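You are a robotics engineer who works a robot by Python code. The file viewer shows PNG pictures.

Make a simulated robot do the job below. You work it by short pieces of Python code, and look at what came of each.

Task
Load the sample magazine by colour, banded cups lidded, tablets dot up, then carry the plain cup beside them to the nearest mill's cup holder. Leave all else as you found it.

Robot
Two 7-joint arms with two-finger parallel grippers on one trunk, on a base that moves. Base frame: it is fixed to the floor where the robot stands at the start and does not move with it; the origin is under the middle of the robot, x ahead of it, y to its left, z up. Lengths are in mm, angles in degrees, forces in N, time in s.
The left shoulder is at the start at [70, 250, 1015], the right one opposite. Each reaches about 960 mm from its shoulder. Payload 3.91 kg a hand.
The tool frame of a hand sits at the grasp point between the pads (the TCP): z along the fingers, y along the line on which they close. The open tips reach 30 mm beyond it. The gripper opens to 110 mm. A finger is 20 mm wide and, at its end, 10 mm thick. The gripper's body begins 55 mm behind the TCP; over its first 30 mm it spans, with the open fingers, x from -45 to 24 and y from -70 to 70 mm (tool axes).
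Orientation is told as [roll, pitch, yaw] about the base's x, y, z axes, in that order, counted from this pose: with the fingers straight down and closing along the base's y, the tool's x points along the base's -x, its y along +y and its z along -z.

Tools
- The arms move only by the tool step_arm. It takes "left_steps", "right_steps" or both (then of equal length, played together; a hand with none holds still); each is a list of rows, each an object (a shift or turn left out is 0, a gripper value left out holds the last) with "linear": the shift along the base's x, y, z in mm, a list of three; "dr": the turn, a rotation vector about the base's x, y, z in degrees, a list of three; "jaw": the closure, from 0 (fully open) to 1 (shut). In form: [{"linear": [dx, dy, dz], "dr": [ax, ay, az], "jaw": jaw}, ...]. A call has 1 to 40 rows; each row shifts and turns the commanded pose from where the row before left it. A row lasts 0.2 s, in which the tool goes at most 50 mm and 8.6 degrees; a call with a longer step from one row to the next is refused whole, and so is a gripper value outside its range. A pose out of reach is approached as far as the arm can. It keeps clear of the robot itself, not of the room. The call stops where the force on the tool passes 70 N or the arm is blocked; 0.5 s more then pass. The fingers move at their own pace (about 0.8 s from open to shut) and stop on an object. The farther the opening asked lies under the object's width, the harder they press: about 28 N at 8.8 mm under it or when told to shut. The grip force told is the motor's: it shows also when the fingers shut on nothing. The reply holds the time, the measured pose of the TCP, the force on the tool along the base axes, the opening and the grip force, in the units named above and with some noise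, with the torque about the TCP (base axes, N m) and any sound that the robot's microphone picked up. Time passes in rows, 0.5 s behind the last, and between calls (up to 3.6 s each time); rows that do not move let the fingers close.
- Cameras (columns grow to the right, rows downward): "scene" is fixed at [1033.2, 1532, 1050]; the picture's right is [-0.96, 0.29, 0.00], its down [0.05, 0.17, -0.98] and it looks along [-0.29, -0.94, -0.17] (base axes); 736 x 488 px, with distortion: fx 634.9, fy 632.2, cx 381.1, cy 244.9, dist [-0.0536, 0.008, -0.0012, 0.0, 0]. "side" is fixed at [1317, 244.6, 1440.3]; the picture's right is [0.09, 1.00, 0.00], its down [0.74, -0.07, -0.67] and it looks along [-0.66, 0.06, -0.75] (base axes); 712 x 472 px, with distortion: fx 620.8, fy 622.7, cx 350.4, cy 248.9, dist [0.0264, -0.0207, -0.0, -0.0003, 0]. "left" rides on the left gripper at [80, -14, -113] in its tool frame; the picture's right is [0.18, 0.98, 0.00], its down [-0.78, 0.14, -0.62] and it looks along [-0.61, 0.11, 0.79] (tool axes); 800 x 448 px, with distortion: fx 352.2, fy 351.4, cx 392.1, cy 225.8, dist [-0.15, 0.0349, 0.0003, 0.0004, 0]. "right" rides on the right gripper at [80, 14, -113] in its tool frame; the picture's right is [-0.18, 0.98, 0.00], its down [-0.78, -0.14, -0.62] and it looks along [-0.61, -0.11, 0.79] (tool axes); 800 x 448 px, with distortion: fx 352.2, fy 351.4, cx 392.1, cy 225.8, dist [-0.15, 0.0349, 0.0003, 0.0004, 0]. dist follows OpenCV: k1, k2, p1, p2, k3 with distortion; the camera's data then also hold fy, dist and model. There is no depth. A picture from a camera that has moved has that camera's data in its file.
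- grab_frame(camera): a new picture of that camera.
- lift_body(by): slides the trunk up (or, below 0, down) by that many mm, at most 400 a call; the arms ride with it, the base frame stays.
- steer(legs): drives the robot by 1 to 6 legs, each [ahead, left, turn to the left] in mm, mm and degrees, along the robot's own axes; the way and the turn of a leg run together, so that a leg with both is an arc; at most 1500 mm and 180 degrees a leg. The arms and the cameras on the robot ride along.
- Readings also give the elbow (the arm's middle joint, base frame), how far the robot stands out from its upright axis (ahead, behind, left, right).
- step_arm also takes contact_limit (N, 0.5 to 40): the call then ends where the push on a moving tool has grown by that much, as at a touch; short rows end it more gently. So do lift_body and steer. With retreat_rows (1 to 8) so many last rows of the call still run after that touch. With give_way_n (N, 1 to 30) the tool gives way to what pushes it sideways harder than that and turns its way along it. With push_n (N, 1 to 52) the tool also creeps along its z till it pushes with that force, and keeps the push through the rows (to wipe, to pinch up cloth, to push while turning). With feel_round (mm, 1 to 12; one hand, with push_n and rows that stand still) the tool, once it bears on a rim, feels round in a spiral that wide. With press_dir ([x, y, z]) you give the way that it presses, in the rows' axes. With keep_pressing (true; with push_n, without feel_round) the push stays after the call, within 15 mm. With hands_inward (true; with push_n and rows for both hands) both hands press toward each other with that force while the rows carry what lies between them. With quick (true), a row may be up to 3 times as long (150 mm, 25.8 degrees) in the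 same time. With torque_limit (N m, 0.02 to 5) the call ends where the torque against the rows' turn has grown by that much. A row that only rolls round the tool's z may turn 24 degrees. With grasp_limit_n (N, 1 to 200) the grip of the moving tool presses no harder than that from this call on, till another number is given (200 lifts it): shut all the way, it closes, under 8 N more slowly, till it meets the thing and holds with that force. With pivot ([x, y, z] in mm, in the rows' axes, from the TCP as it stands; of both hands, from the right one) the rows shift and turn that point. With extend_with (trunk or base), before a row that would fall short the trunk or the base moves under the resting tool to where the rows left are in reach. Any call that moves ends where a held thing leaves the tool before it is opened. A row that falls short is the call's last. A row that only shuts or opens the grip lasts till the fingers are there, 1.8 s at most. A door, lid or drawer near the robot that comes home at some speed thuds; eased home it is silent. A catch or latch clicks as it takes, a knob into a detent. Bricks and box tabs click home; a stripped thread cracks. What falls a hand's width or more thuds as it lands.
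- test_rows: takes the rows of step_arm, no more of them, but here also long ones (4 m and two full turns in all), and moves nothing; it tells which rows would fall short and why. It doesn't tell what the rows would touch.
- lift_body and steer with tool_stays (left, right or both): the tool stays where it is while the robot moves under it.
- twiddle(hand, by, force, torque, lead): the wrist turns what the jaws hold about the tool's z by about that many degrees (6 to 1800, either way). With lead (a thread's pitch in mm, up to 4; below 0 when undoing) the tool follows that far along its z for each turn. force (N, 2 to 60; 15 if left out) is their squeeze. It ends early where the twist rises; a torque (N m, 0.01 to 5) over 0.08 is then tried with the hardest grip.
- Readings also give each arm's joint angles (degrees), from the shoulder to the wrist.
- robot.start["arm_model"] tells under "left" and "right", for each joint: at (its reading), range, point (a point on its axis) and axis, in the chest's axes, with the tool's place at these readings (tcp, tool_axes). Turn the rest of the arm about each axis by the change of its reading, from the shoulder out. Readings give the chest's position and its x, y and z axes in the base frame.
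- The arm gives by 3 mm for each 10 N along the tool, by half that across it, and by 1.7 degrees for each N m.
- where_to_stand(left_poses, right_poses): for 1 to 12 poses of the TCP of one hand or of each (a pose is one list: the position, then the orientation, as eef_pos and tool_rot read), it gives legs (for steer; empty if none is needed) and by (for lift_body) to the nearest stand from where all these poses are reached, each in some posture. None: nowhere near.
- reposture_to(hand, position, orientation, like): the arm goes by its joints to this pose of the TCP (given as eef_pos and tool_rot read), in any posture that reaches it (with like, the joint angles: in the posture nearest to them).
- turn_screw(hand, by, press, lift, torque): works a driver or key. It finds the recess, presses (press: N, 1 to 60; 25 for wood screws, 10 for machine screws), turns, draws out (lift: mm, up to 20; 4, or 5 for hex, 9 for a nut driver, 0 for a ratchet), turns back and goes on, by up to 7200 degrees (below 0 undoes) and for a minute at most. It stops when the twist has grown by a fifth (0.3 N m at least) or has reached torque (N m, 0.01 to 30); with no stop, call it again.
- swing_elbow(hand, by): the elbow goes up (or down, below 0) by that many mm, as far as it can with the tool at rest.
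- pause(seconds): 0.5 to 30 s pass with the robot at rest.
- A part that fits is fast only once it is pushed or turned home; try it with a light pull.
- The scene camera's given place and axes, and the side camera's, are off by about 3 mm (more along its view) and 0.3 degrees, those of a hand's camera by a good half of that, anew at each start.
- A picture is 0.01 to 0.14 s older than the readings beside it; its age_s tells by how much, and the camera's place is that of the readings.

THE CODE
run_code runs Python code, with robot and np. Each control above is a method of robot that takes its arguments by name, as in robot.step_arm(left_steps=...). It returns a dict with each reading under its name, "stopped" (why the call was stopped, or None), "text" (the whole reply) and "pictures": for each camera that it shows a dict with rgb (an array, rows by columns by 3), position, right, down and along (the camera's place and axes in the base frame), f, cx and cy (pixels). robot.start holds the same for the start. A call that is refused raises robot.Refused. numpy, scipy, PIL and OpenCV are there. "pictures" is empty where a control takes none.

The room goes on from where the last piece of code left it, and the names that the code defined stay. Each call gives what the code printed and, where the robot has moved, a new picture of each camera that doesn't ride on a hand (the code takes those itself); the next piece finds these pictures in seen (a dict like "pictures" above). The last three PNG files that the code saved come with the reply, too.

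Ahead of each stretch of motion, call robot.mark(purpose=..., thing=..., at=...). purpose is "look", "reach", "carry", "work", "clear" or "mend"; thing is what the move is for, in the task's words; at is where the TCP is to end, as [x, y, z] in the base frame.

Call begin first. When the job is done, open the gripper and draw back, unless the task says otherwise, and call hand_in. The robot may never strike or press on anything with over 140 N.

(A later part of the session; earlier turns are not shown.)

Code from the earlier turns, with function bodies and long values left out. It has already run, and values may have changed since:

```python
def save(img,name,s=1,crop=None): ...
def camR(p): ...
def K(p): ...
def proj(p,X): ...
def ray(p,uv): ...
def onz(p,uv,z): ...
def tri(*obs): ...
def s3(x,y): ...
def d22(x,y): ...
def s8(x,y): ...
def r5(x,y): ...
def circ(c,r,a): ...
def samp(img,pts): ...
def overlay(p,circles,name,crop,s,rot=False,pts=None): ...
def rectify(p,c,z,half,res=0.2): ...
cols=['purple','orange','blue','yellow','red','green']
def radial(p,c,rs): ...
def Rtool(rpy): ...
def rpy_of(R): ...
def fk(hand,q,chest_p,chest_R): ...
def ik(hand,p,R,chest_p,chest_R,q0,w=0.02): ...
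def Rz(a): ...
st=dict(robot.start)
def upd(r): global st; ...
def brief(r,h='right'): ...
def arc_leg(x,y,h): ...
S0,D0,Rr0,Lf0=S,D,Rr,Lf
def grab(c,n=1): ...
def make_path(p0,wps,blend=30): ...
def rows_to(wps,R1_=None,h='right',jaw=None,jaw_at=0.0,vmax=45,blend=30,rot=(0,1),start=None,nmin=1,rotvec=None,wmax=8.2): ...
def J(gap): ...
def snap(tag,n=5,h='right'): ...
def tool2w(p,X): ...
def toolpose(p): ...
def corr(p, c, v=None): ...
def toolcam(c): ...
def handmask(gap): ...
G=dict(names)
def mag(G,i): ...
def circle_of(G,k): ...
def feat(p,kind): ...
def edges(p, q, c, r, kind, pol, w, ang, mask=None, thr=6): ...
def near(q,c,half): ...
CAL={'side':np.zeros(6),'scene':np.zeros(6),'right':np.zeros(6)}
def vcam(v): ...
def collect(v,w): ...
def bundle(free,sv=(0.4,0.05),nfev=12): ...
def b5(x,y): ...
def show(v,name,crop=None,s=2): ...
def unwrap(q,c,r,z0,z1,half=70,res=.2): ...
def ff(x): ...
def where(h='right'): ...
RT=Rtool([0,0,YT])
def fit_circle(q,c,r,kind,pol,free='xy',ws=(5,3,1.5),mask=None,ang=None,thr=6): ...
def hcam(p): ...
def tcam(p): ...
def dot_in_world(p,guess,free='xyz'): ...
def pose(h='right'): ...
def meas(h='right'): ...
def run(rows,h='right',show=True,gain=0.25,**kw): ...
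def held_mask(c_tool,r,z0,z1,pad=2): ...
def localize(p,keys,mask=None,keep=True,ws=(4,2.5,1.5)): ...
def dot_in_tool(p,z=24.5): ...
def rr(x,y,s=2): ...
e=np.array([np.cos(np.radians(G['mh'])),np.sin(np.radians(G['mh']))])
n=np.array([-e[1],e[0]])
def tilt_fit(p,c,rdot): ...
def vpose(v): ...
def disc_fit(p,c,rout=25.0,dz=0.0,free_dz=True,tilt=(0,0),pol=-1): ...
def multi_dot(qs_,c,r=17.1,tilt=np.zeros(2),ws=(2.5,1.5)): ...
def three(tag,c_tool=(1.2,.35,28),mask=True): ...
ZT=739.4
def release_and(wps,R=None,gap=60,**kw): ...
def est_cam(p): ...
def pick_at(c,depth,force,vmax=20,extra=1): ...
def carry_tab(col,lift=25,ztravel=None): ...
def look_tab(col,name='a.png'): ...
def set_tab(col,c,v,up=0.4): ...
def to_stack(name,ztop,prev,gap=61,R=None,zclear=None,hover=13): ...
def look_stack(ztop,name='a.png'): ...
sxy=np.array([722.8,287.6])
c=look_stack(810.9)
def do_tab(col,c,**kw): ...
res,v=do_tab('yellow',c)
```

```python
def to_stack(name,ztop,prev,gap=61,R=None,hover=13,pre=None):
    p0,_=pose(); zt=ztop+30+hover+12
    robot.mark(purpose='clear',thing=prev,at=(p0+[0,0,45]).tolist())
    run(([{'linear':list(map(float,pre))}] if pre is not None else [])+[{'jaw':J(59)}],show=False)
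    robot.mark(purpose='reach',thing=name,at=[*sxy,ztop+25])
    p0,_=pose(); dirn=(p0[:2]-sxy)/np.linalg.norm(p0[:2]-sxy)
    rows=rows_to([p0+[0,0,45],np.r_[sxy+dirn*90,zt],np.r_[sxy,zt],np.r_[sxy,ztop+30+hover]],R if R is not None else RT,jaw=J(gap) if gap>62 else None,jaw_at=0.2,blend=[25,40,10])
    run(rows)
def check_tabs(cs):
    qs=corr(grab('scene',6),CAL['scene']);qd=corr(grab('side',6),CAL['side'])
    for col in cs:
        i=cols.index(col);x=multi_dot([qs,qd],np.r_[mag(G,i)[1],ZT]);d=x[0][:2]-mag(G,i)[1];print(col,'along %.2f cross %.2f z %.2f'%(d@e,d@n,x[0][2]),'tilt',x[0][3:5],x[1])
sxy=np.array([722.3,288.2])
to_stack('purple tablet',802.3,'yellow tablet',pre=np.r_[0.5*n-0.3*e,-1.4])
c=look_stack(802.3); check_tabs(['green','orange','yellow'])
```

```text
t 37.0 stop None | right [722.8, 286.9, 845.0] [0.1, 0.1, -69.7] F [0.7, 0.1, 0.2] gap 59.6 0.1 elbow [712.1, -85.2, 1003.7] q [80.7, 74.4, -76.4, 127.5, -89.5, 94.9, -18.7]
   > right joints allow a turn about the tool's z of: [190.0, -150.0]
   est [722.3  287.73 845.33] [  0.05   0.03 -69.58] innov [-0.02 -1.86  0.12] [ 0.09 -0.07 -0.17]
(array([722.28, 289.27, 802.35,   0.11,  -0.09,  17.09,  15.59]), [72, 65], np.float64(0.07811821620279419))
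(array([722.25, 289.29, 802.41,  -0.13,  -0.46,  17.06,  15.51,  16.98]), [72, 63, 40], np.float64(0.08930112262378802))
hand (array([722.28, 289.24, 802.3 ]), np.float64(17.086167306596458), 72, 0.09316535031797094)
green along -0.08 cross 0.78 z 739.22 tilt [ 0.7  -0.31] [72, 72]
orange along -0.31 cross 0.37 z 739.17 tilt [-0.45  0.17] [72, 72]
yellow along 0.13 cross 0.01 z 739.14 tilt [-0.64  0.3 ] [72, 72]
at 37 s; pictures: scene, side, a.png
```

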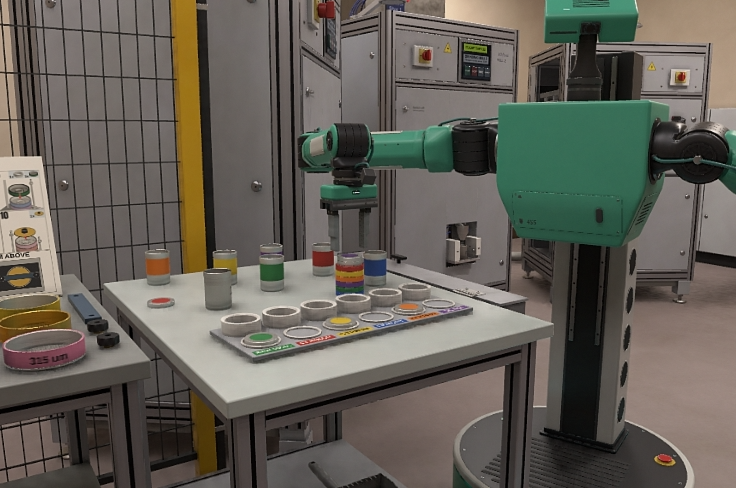

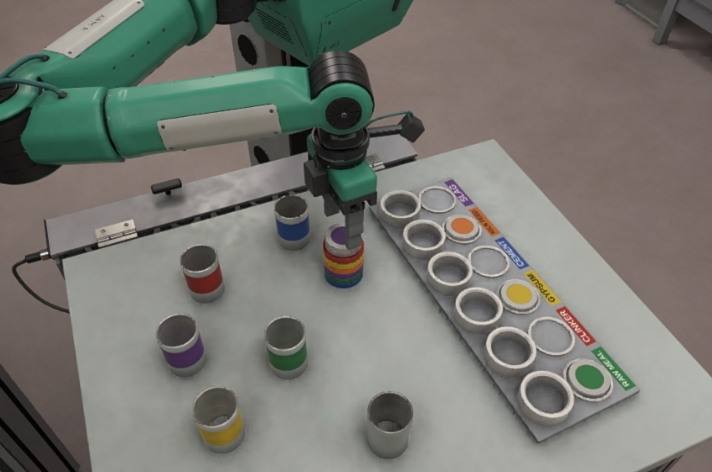

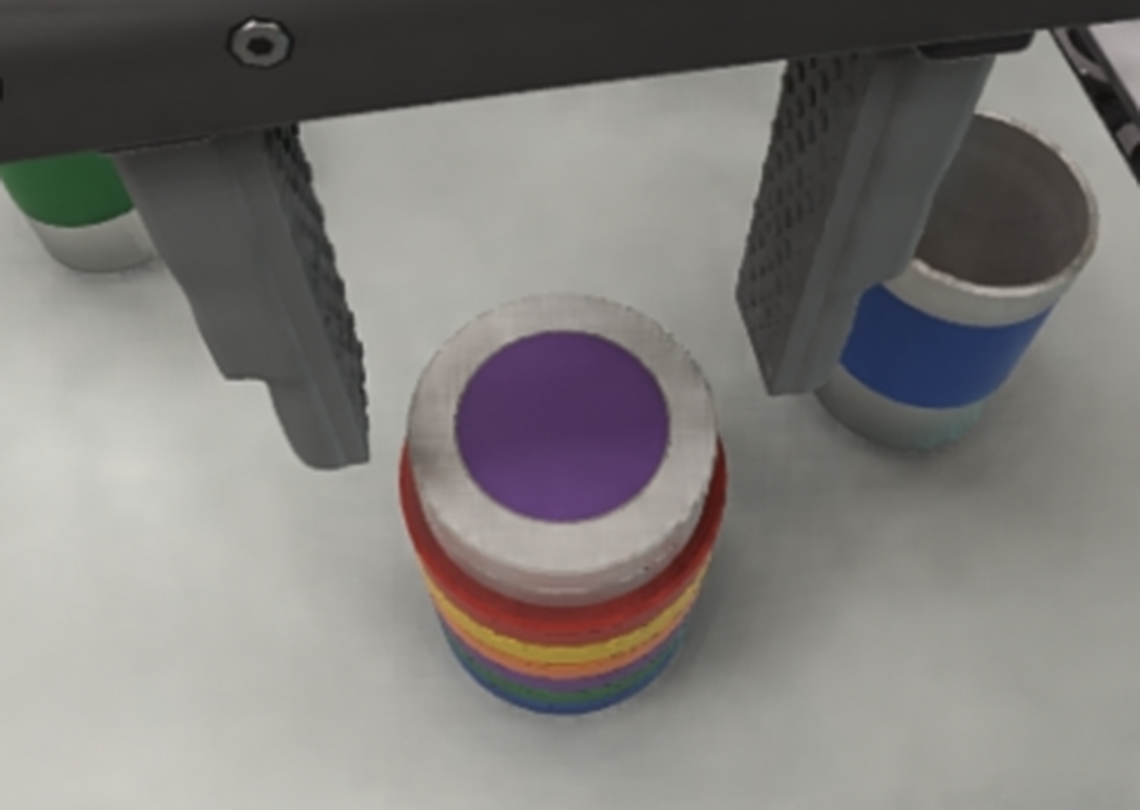

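```python
def do_tab(col,c,**kw):
    r=pick_at(c,4.6,18)
    assert 48<r['right_finger_gap']<53 and not r['stopped']
    r=carry_tab(col,**kw); assert not r['stopped']
    res,v=look_tab(col)
    c1=res[0]; assert np.linalg.norm(res[0]-res[-1])<1 and np.linalg.norm(c1[:2]-mag(G,cols.index(col))[1])<5
    return set_tab(col,c1,v,up=0)
res,v=do_tab('purple',c)
```

```text
t 38.9 stop None | right [722.5, 289.0, 828.9] [0.1, -0.1, -69.2] F [-1.0, 0.4, 0.6] gap 50.5 15.7 elbow [709.9, -83.1, 998.2] q [78.8, 74.2, -77.3, 127.4, -91.5, 93.3, -19.2]
   > right joints allow a turn about the tool's z of: [190.0, -150.0]
   est [722.3  288.59 827.89] [  0.03  -0.03 -69.34] innov [ 0.89 -1.01  0.76] [-0.03 -0.08  0.31]
t 41.1 stop None | right [589.4, 454.1, 778.4] [0.1, -0.1, -69.2] F [-0.5, -0.2, -0.4] gap 50.5 16.5 elbow [770.4, 132.6, 949.9] q [78.2, 41.6, -84.5, 126.0, -98.8, 93.3, 11.8]
   > right joints allow a turn about the tool's z of: [160.0, -180.0]
   est [590.94 453.77 778.05] [  0.03  -0.02 -69.36] innov [-1.29  0.7   0.19] [-0.02 -0.08  0.28]
   loc [590.26 453.47 777.21] [  0.04   0.07 -69.22] n 427 res 0.25 v [-0.26 -1.15 -0.69  0.06  0.02  0.01] vs est [-0.69 -0.3  -0.84]
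(array([590.29, 454.04, 751.84,   0.36,  -0.13,  17.17,  14.84]), [72, 69], np.float64(0.1043741268513675)) along -0.76 cross 0.76 in tool [ 0.5   0.22 25.38]
(array([590.28, 454.07, 751.89,   0.22,  -0.38,  17.15,  14.79,  16.39]), [72, 70, 51], np.float64(0.12224370817609956)) along -0.76 cross 0.79 in tool [ 0.52  0.21 25.33]
   hand only [590.54 452.86 749.74] [-0.7   0.03 27.47]
t 42.4 stop None | right [590.5, 455.7, 764.2] [0.0, -0.2, -69.7] F [0.8, 0.3, 0.4] gap 50.5 16.2 elbow [770.0, 129.5, 941.9] q [77.0, 41.8, -85.2, 125.7, -100.3, 92.6, 11.8]
   > right joints allow a turn about the tool's z of: [160.0, -180.0]
   est [591.61 453.61 765.55] [ -0.    -0.09 -69.59] innov [-1.24  1.15 -0.25] [-0.17 -0.05 -0.19]
   loc [591.14 452.58 765.49] [ -0.04  -0.06 -69.69] n 355 res 0.24 v [ 0.41 -0.84 -0.9   0.09  0.05 -0.01] vs est [-0.47 -1.03 -0.06]
(array([591.19, 452.97, 739.88,   0.29,  -0.3 ,  17.2 ,  14.27]), [72, 70], np.float64(0.09350792151458864)) along -0.29 cross -0.56 in tool [ 0.37  0.2  25.61]
(array([591.17, 453.02, 739.98,   0.2 ,  -0.61,  17.17,  14.48,  16.42]), [72, 70, 50], np.float64(0.12545136662217143)) along -0.29 cross -0.50 in tool [ 0.43  0.2  25.51]
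   hand only [591.41 451.91 738.03] [-0.69  0.04 27.46]
at 42 s; pictures: scene, side, a.png
```

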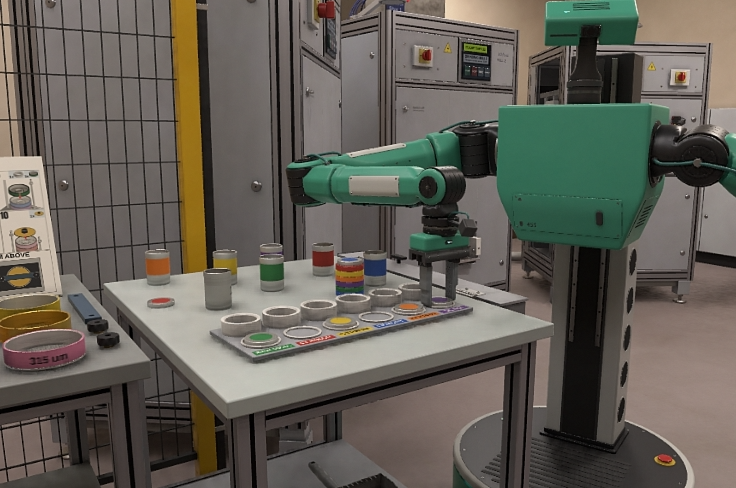

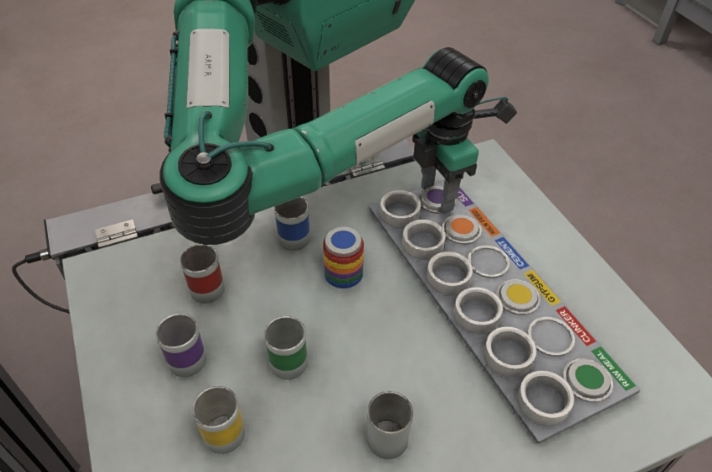

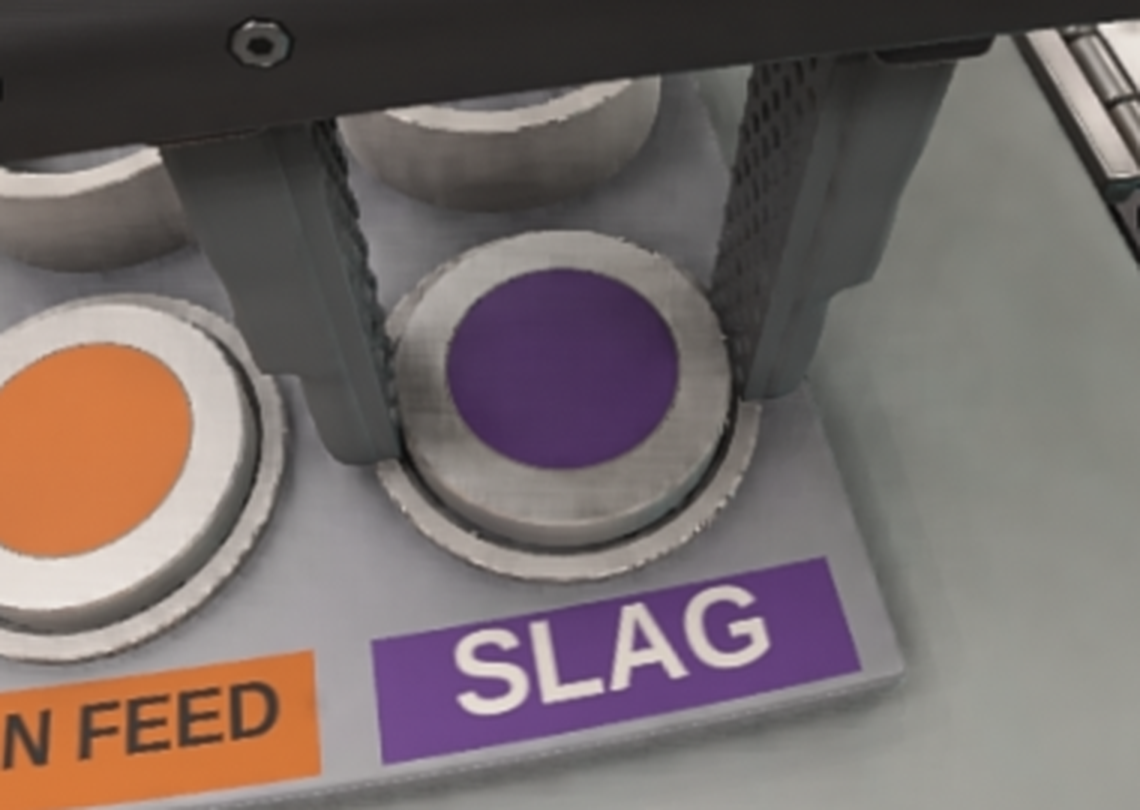

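```python
to_stack('blue tablet',793.7,'purple tablet')
c=look_stack(793.7); check_tabs(['purple'])
```

```text
t 45.8 stop None | right [724.1, 289.7, 835.3] [0.0, 0.0, -69.8] F [-0.4, 0.8, 0.3] gap 59.5 0.0 elbow [711.0, -83.3, 993.7] q [82.6, 73.9, -78.2, 126.8, -88.9, 94.9, -18.8]
   > right joints allow a turn about the tool's z of: [190.0, -150.0]
   est [722.71 288.48 836.37] [ -0.04  -0.01 -69.62] innov [ 1.66  1.1  -1.32] [-0.04  0.06 -0.24]
(array([720.83, 287.52, 793.34,   0.02,   0.06,  17.48,  16.55]), [72, 72], np.float64(0.09866036736157628))
(array([720.87, 287.45, 793.19,   0.2 ,   0.4 ,  17.52,  16.36,  16.37]), [72, 72, 47], np.float64(0.0983224060371056))
hand (array([720.8 , 287.71, 793.7 ]), np.float64(17.44276462784498), 72, 0.08990120918773847)
purple along -0.41 cross -0.48 z 739.07 tilt [ 0.6  -0.62] [72, 72]
at 46 s; pictures: scene, side, a.png
```

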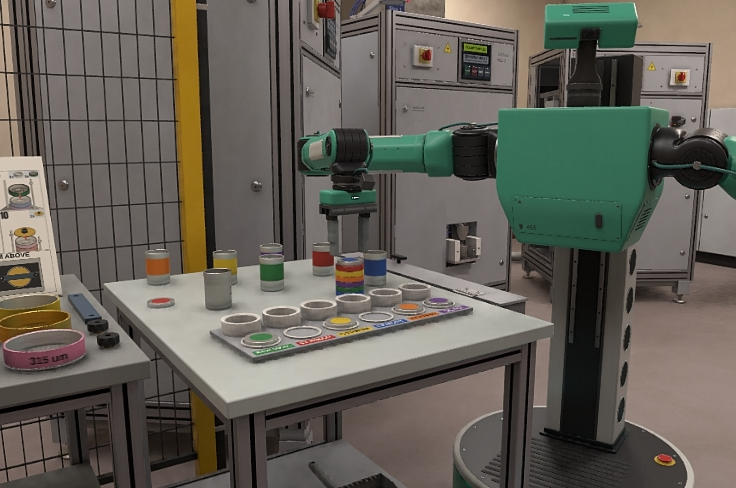

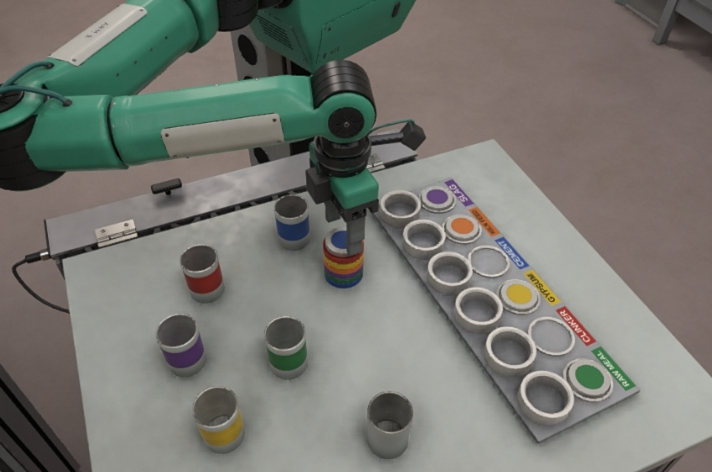

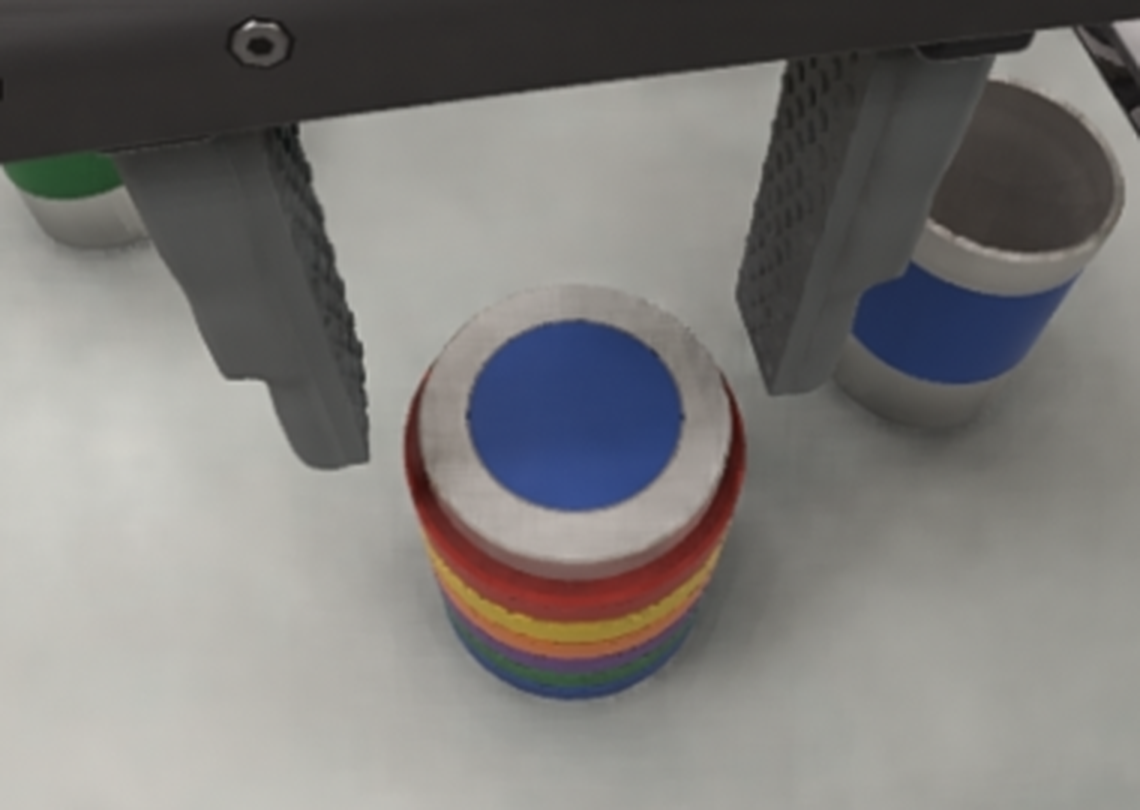

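```python
res,v=do_tab('blue',c+[0,0.3,0.5])
print(st['chest position'],st['trunk travel left (down, up)'])
```

```text
t 48.2 stop None | right [719.7, 287.9, 818.3] [0.1, 0.2, -69.2] F [0.0, -1.0, 0.2] gap 50.3 15.7 elbow [711.1, -85.4, 995.5] q [81.9, 74.6, -81.2, 127.8, -91.3, 91.7, -19.0]
   > right joints allow a turn about the tool's z of: [190.0, -150.0]
   est [720.47 287.68 819.26] [  0.03   0.11 -69.35] innov [-0.48  0.29 -1.36] [0.22 0.01 0.29]
t 50.6 stop None | right [729.0, 507.7, 777.9] [0.0, 0.1, -69.2] F [-1.0, 0.0, -1.5] gap 50.3 15.8 elbow [770.5, 136.7, 961.2] q [80.2, 40.7, -83.5, 102.4, -97.3, 91.4, -10.8]
   > right joints allow a turn about the tool's z of: [180.0, -160.0]
   est [729.57 506.01 778.09] [ -0.04   0.06 -69.35] innov [-0.66  1.75  0.37] [0.09 0.12 0.31]
   loc [728.8  506.84 777.97] [ -0.17   0.28 -69.17] n 635 res 0.29 v [-0.26 -0.34 -0.69  0.12  0.05  0.02] vs est [-0.77  0.84 -0.13]
(array([728.87, 506.96, 753.36,   0.34,   0.25,  17.36,  16.5 ]), [72, 72], np.float64(0.06890906862480058)) along -0.32 cross 1.61 in tool [-0.03  0.18 24.61]
(array([728.84, 507.03, 753.47,   0.24,   0.14,  17.34,  16.41,  16.91]), [72, 72, 57], np.float64(0.09084490212101522)) along -0.32 cross 1.68 in tool [ 0.04  0.18 24.5 ]
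   hand only [728.91 506.72 752.94] [-0.28  0.14 25.03]
t 51.8 stop None | right [730.5, 505.3, 766.4] [-0.2, 0.0, -69.7] F [-0.7, 0.8, 1.0] gap 50.3 16.4 elbow [771.6, 133.7, 958.0] q [79.1, 41.1, -84.0, 102.3, -98.3, 90.4, -10.7]
   > right joints allow a turn about the tool's z of: [180.0, -160.0]
   est [730.42 504.69 764.78] [ -0.11   0.03 -69.61] innov [-0.04  0.32  1.83] [-0.03  0.22 -0.23]
   loc [730.28 504.   765.54] [ -0.21   0.17 -69.66] n 552 res 0.27 v [-0.1  -0.73 -0.27  0.07  0.    0.09] vs est [-0.13 -0.69  0.76]
(array([730.33, 504.13, 740.9 ,  -1.36,  -0.28,  17.36,  16.5 ]), [72, 72], np.float64(0.07948075871409423)) along 0.06 cross -1.56 in tool [ 0.03  0.19 24.64]
(array([730.32, 504.19, 740.99,  -1.45,  -0.34,  17.34,  16.46,  17.03]), [72, 72, 56], np.float64(0.07926158643432767)) along 0.06 cross -1.50 in tool [ 0.09  0.19 24.55]
   hand only [730.29 504.46 741.55] [ 0.36  0.26 23.99]
[166.1, 286.8, 1014.7] [-450.0, 490.0]
at 52 s; pictures: scene, side, a.png
```

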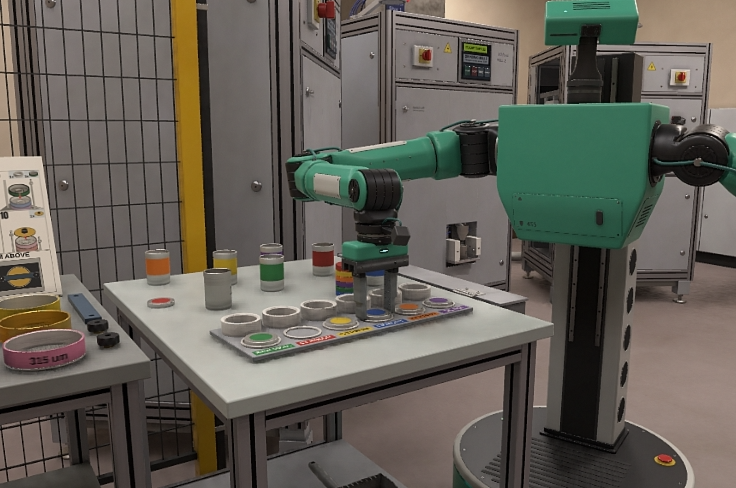

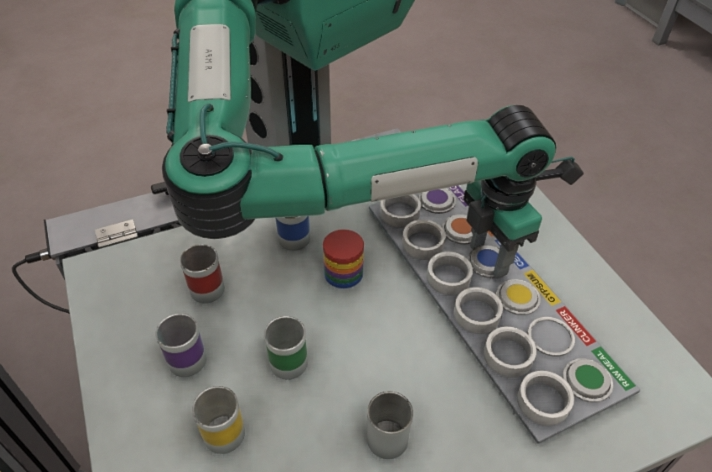

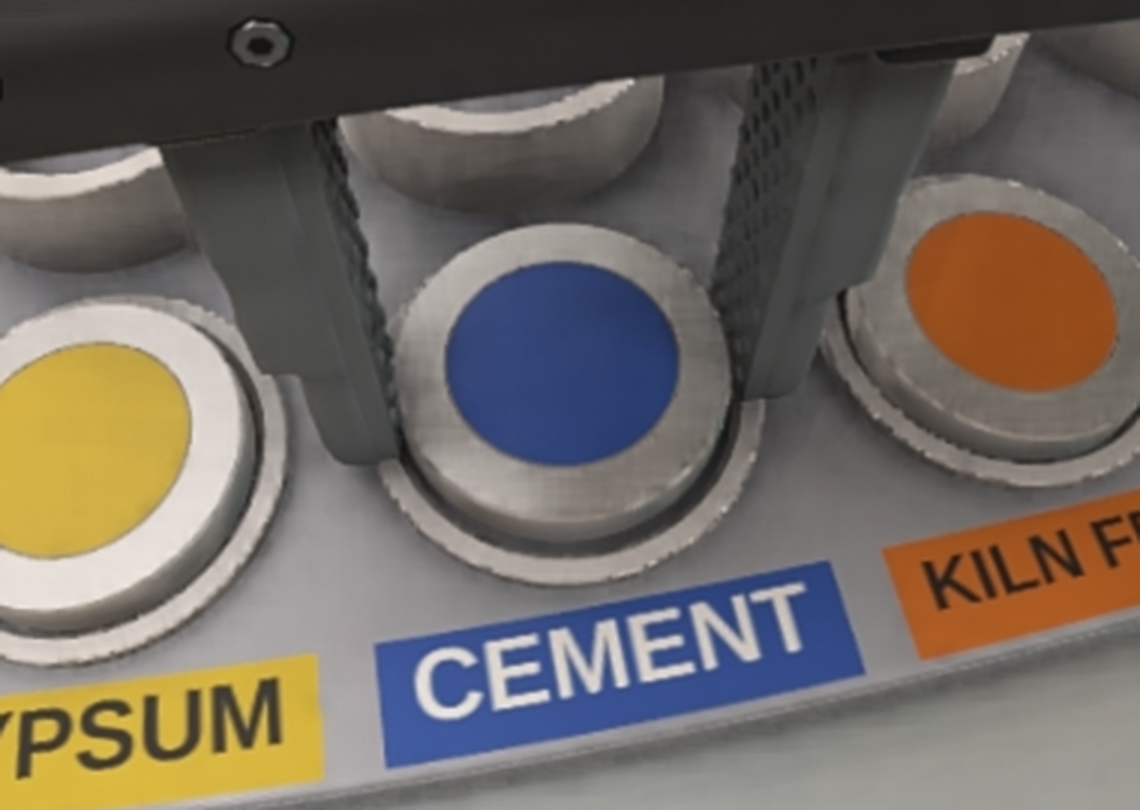

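```python
run([{'linear':np.r_[1.5*n,0].tolist()},{'linear':[0,0,-0.5]}])
res,v=look_tab('blue')
```

```text
t 52.3 stop None | right [729.0, 505.8, 765.5] [-0.3, 0.0, -69.7] F [-0.5, 0.2, 0.8] gap 50.3 16.3 elbow [772.3, 135.7, 955.2] q [79.0, 40.9, -84.0, 102.1, -98.3, 90.4, -10.8]
   > right joints allow a turn about the tool's z of: [180.0, -160.0]
   est [729.91 506.05 764.63] [ -0.2    0.02 -69.64] innov [ 0.1  -0.18  1.38] [-0.07  0.18 -0.04]
   loc [730.16 504.84 764.63] [ -0.28   0.1  -69.67] n 543 res 0.28 v [-0.75 -1.31 -1.1   0.07 -0.   -0.05] vs est [ 0.24 -1.21 -0.  ]
(array([730.2 , 504.85, 739.78,  -1.73,  -0.39,  17.39,  16.77]), [72, 72], np.float64(0.07111957003760516)) along 0.18 cross -0.84 in tool [-0.05  0.16 24.84]
(array([730.16, 504.97, 739.98,  -1.84,  -0.56,  17.36,  16.68,  16.97]), [72, 72, 56], np.float64(0.09916878603101913)) along 0.19 cross -0.71 in tool [ 0.08  0.17 24.65]
   hand only [730.11 505.46 740.95] [ 0.56  0.28 23.67]
at 52 s; pictures: scene, side, a.png
```

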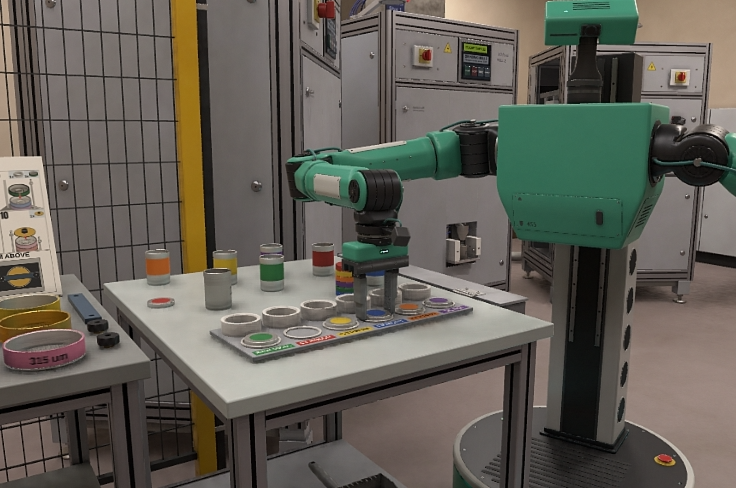

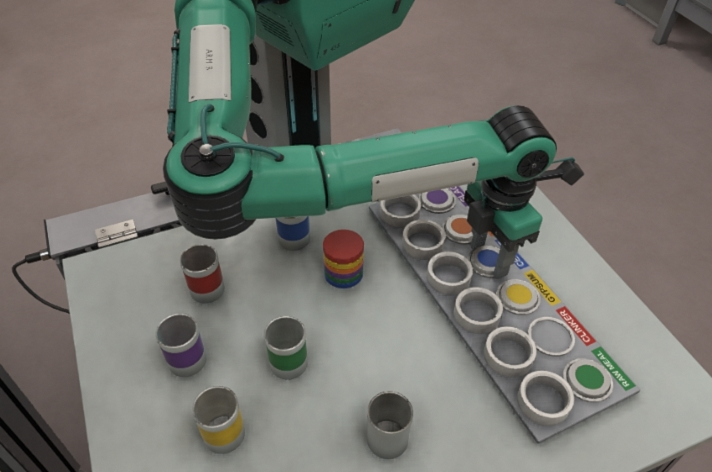

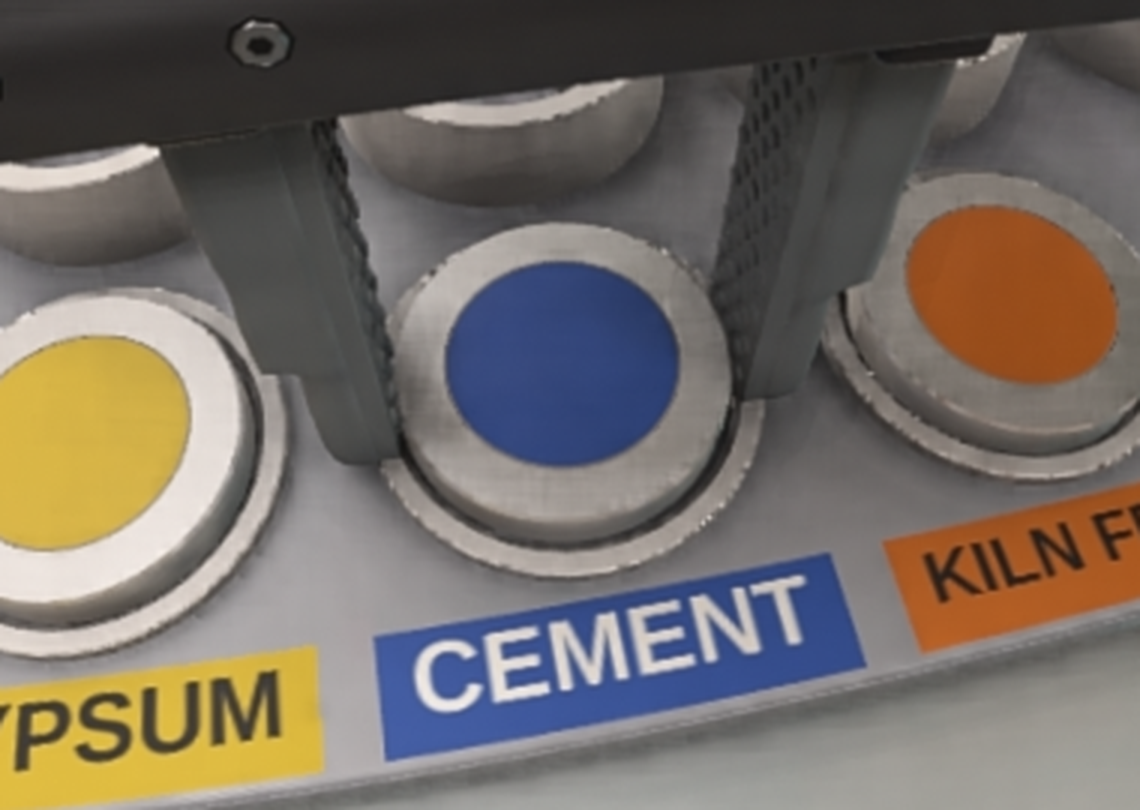

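```python
robot.mark(purpose='clear',thing='blue tablet',at=[730,505,810])
run([{'linear':np.r_[0.5*n,0].tolist()},{'jaw':J(59)}],show=False)
rxy=np.array([G['rx'],G['ry']]);p0,_=pose()
robot.mark(purpose='reach',thing='red tablet',at=[*rxy,753.7])
rows=rows_to([p0+[0,0,50],[900,400,855],np.r_[rxy,855],np.r_[rxy,772]],RT,jaw=J(66),jaw_at=0.3,blend=[25,60,35])
t=robot.test_rows(right_steps=rows)['text'];print(t);assert 'every row' in t
run(rows)
sx_keep=sxy.copy();sxy=rxy
p=snap('over red tab');qs=corr(grab('scene',6),CAL['scene']);qh=est_cam(p)
print(multi_dot([qh,qs],np.r_[rxy,728.2],17.4,ws=(5,2,1.5)))
h=fit_circle(qh,np.r_[rxy,728.2],17.4,'C',-1,'xyr',ws=(6,3,1.5));print(h);sxy=sx_keep
save(p['rgb'][::-1,::-1],'a.png',2);check_tabs(['blue'])
```

```text
every row is in reach
t 56.5 stop None | right [1098.0, 269.0, 770.6] [0.1, 0.0, -69.7] F [0.5, -0.7, 0.0] gap 66.4 0.1 elbow [769.6, 88.7, 975.8] q [81.9, 47.8, -80.4, 41.4, -96.4, 88.1, -78.3]
   > right joints allow a turn about the tool's z of: [250.0, -90.0]
   est [1096.94  270.04  771.85] [ -0.    -0.04 -69.57] innov [ 1.76 -1.03 -0.59] [-0.07 -0.02 -0.14]
(array([1095.97,  270.25,  728.38,   -0.14,    0.14,   17.48,   17.89]), [72, 72], np.float64(0.07244751775539622))
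(array([1095.97,  270.16,  728.2 ]), np.float64(17.514147222263226), 72, 0.009643924343944418)
blue along 0.36 cross -0.47 z 739.04 tilt [0.02 0.14] [72, 72]
at 56 s; pictures: scene, side, a.png
```

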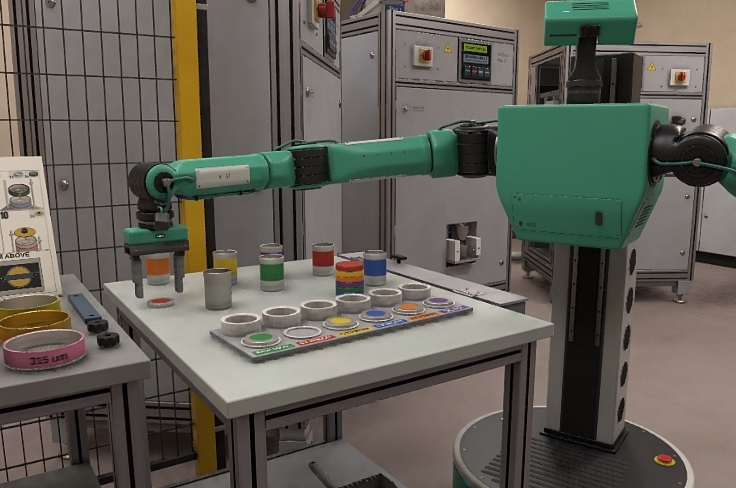

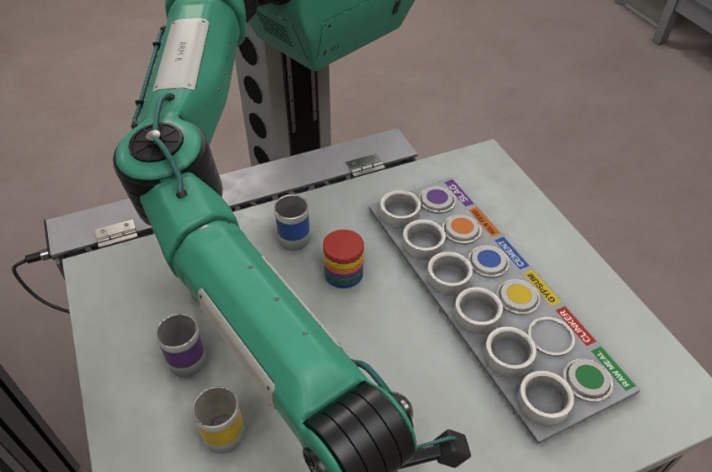

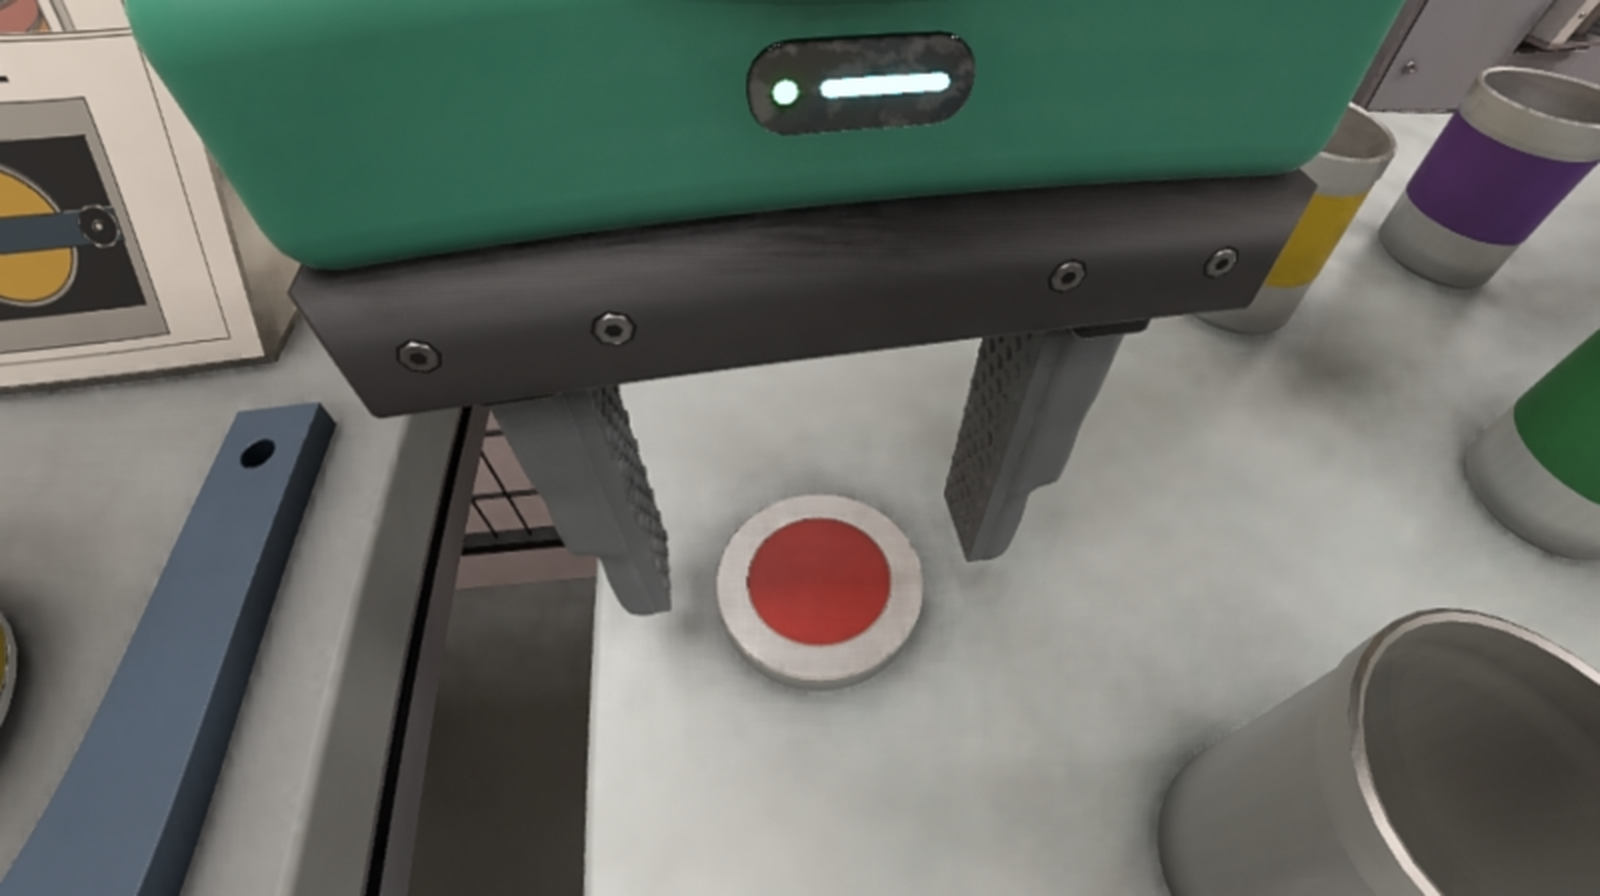

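```python
r=pick_at(h[0],4.4,18); assert 48<r['right_finger_gap']<53 and not r['stopped']
rg=mag(G,4)[1];p0,_=pose()
robot.mark(purpose='carry',thing='red tablet',at=[*rg,765])
rows=rows_to([np.r_[p0[:2],852],np.r_[p0[:2]+(rg-p0[:2])*.55,852],np.r_[rg,820],np.r_[rg,778]],RT,blend=[25,50,20],vmax=42)
run(rows)
res,v=look_tab('red')
```

```text
t 58.5 stop None | right [1096.2, 269.7, 752.9] [0.0, 0.2, -69.6] F [-1.6, -0.2, 0.0] gap 50.5 16.4 elbow [772.1, 89.9, 969.2] q [80.2, 47.7, -80.2, 41.1, -96.1, 86.5, -78.5]
   > right joints allow a turn about the tool's z of: [250.0, -90.0]
   est [1095.9   269.76  753.61] [  0.     0.07 -69.56] innov [ 0.54  0.   -0.76] [ 0.14  0.04 -0.11]
t 60.5 stop stopped in row 8 (right hand): the held thing left the tool; the commanded pose is now the measured one | right [1022.5, 365.7, 854.1] [0.1, -0.1, -69.8] F [0.4, -0.1, -0.5] gap 10.7 0.0 elbow [772.3, 90.7, 1006.2] q [89.0, 47.7, -81.6, 60.3, -94.7, 96.1, -59.1]
   > right joints allow a turn about the tool's z of: [230.0, -110.0]
   > stopped in row 8 (right hand): the held thing left the tool; the commanded pose is now the measured one
   est [1022.41  365.21  853.83] [  0.1   -0.12 -69.82] innov [ 154.22 -192.33   75.83] [-0.08 -0.13 -0.32]
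Traceback (most recent call last):
  File "code36", line 7, in <module>
    res,v=look_tab('red')
          ~~~~~~~~^^^^^^^
  File "code26", line 16, in look_tab
    v=localize(p,magk,held_mask(c,25.8,c[2],c[2]+8.6,1.5));qh=vcam(v)
                                       ~^^^
TypeError: 'NoneType' object is not subscriptable
at 61 s; pictures: scene, side
```

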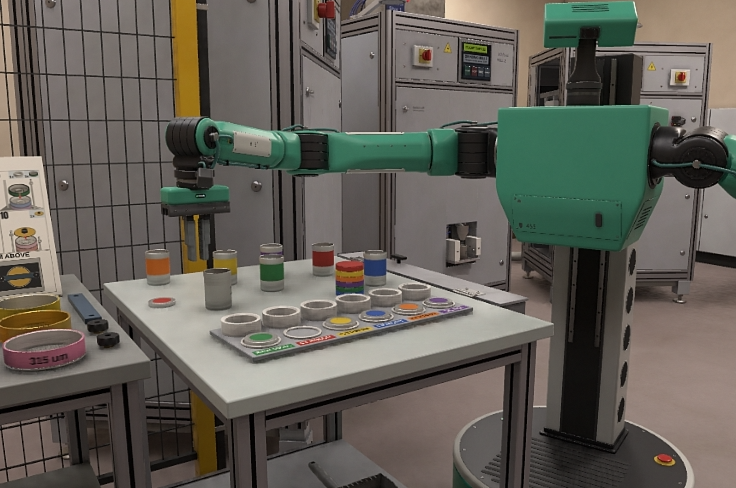

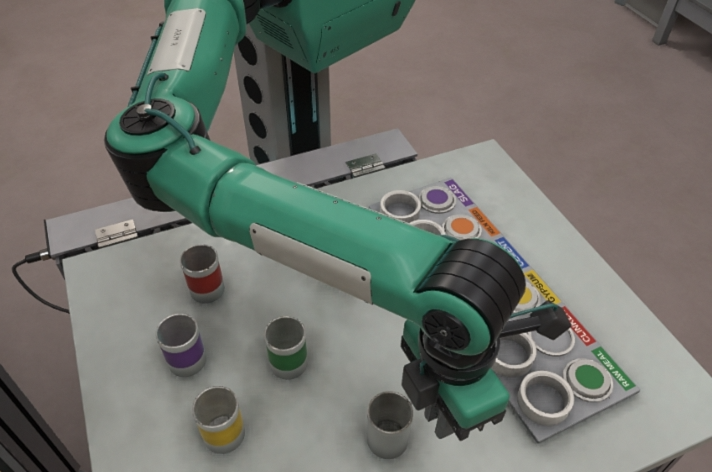

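```python
print(st['text'])
qs=corr(grab('scene',8),CAL['scene'])
print(fit_circle(qs,np.r_[rxy,728.3],17.8,'C',-1,'xy',ws=(4,2,1.5)))
a=np.hstack([np.clip(S0['rgb'],0,255)[280:325,130:195],np.clip(qs['rgb'],0,255)[280:325,130:195]])
save(a,'a.png',12)
p=snap('after slip');save(p['rgb'][::-1,::-1],'b.png',2)
```

```text
time_s: 60.5
left_eef_pos: [135.6, 937.3, 864.1]
left_tool_rot: [0.0, 0.1, 38.8]
left_wrist_force: [-0.1, 0.5, 0.1]
left_torque: [0.02, -0.01, -0.01]
left_finger_gap: 110.0
left_finger_force: 0.0
left_joint angles: [-10.0, 72.2, 30.9, 119.7, 83.9, -115.9, 21.9]
left_elbow: [-180.4, 819.0, 896.7]
right_eef_pos: [1022.5, 365.7, 854.1]
right_tool_rot: [0.1, -0.1, -69.8]
right_wrist_force: [0.4, -0.1, -0.5]
right_torque: [0.04, 0.0, -0.03]
right_finger_gap: 10.7
right_finger_force: 0.0
right_joint angles: [89.0, 47.7, -81.6, 60.3, -94.7, 96.1, -59.1]
right_elbow: [772.3, 90.7, 1006.2]
right joints allow a turn about the tool's z of: [230.0, -110.0]
trunk travel left (down, up): [-448.0, 492.0]
robot x, y, heading: [163.7, 283.2, 38.9]
stands out: [783.0, 290.0, 710.0, 607.0]
chest position: [167.2, 286.0, 1008.9]
chest axes: [[0.7793, 0.6266, -0.0028], [-0.6266, 0.7793, 0.0009], [0.0028, 0.0011, 1.0]]
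stopped in row 8 (right hand): the held thing left the tool; the commanded pose is now the measured one
(array([1094.83,  268.83,  728.3 ]), np.float64(17.8), 72, 0.09050621790536836)
at 61 s; pictures: a.png, b.png
```

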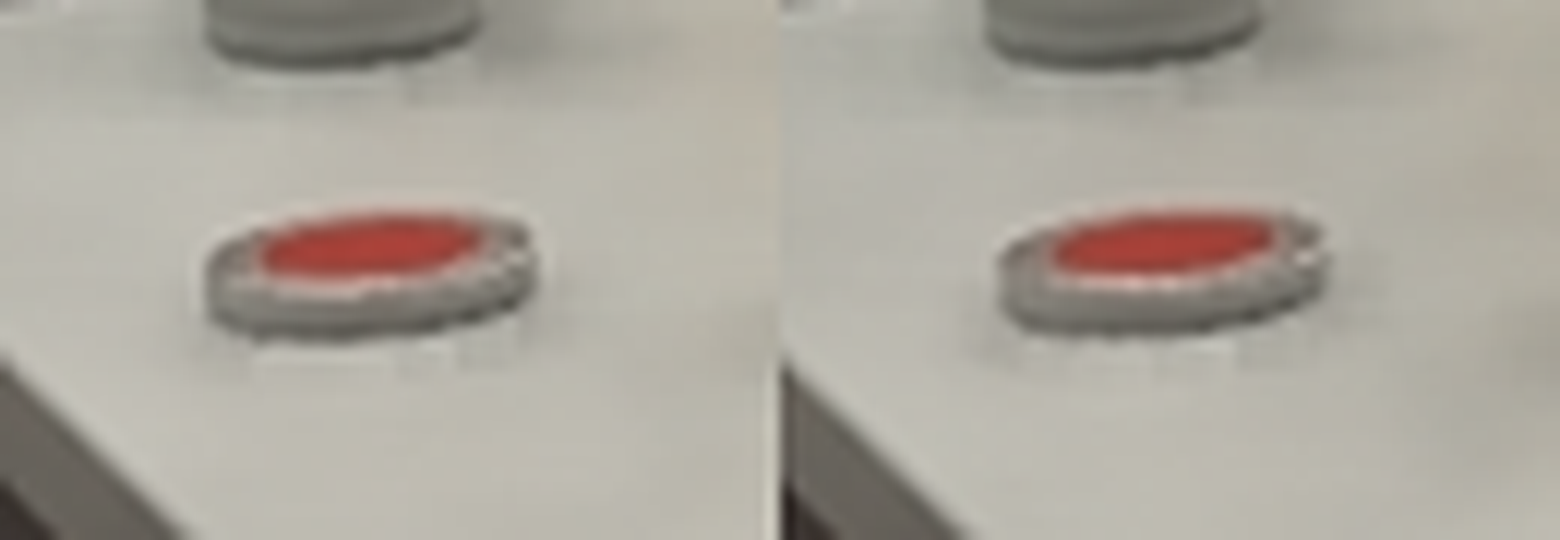

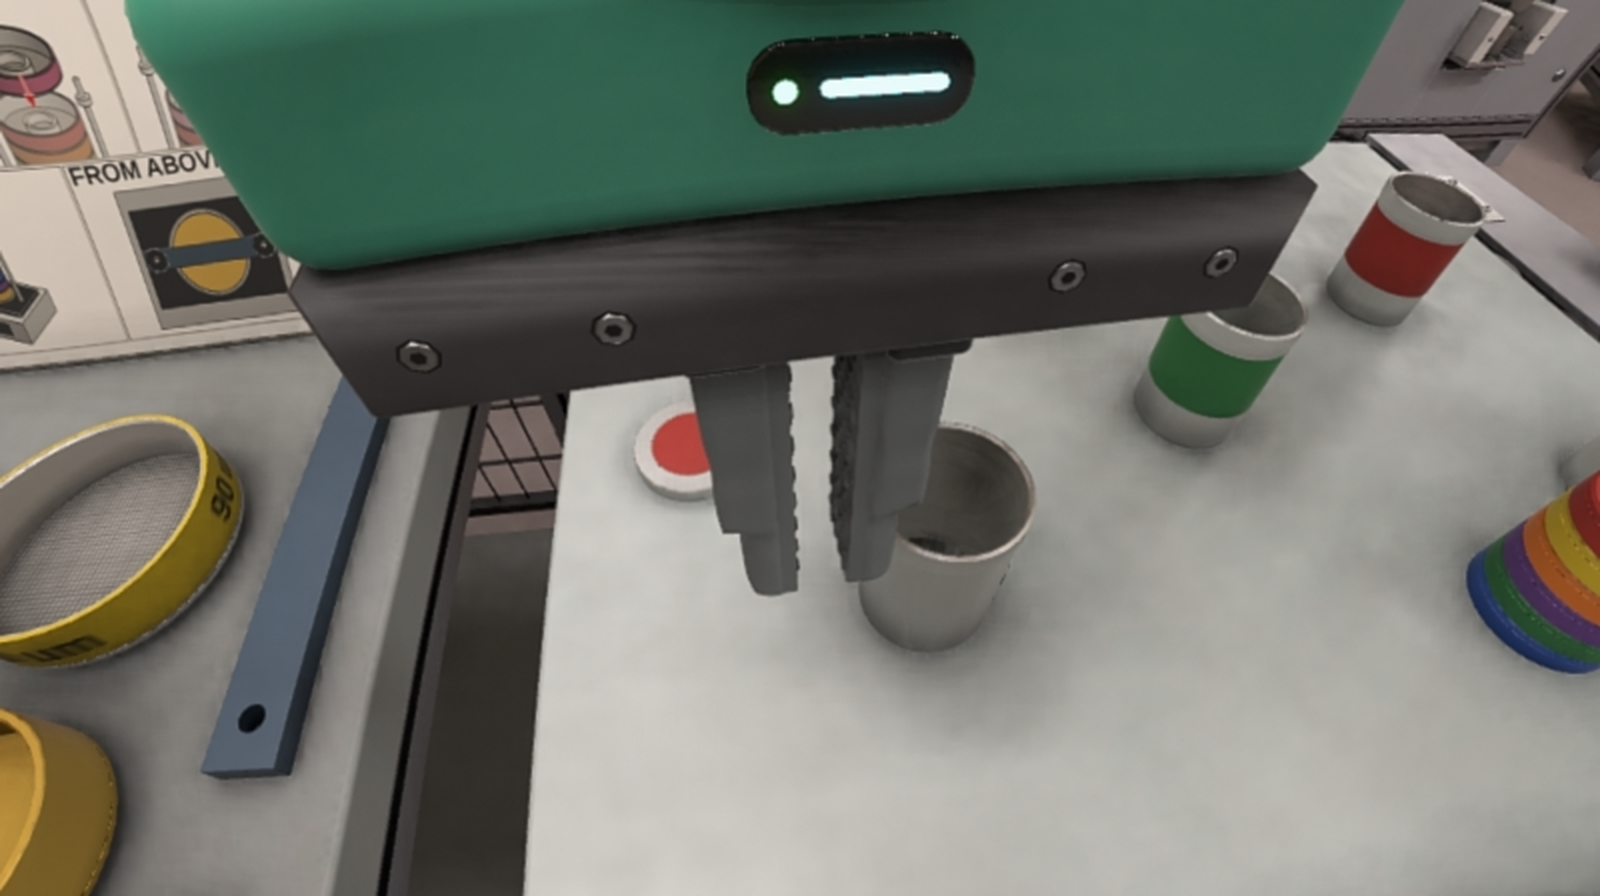

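```python
rxy=np.array([1094.9,269.2])
robot.mark(purpose='mend',thing='red tablet',at=[*rxy,752])
run(rows_to([np.r_[rxy,850],np.r_[rxy,770]],RT,jaw=J(66),blend=35,vmax=35))
p=snap('over red tab2');qs=corr(grab('scene',6),CAL['scene']);qh=est_cam(p)
print(multi_dot([qh,qs],np.r_[rxy,728.2],17.4,ws=(5,2,1.5)))
h=fit_circle(qh,np.r_[rxy,728.2],17.5,'C',-1,'xyz',ws=(6,3,1.5));print(h)
assert np.linalg.norm(h[0]-np.r_[rxy,728.2])<5
r=pick_at(h[0],6.2,22)
p=snap('grip red');print('in tool',fit_circle(tcam(p),[0,0,24],17.48,'C',-1,'xyz',ws=(7,3,1.5)))
save(p['rgb'][::-1,::-1],'a.png',5,(290,190,520,380));save(grab('scene',6)['rgb'],'b.png',12,(120,255,200,325))
```

```text
t 63.0 stop None | right [1095.3, 269.1, 769.1] [-0.2, -0.3, -69.5] F [0.0, 0.3, -0.1] gap 66.3 0.0 elbow [770.9, 84.8, 976.7] q [82.6, 48.3, -81.8, 42.5, -95.5, 88.1, -77.7]
   > right joints allow a turn about the tool's z of: [250.0, -90.0]
   est [1094.94  269.05  769.87] [ -0.1   -0.15 -69.52] innov [ 0.17 -0.59 -0.53] [-0.34  0.08 -0.04]
(array([1094.53,  269.22,  728.46,   -0.28,    0.16,   17.43,   17.65]), [72, 72], np.float64(0.06084264389178208))
(array([1094.55,  269.  ,  728.03]), np.float64(17.5), 72, 0.003636839054073657)
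t 65.1 stop None | right [1094.3, 269.0, 753.4] [0.0, 0.0, -69.2] F [-0.4, 1.0, 0.4] gap 50.5 21.9 elbow [770.8, 88.6, 965.9] q [81.0, 48.1, -81.6, 41.9, -95.2, 86.5, -78.5]
   > right joints allow a turn about the tool's z of: [250.0, -90.0]
   est [1094.34  268.78  752.02] [ -0.04   0.   -69.33] innov [-0.03  0.74  0.79] [-0.03  0.08  0.34]
in tool (array([ 0.23,  0.25, 24.13]), np.float64(17.48), 72, 0.011374114990552174)
at 65 s; pictures: scene, side, a.png, b.png
```

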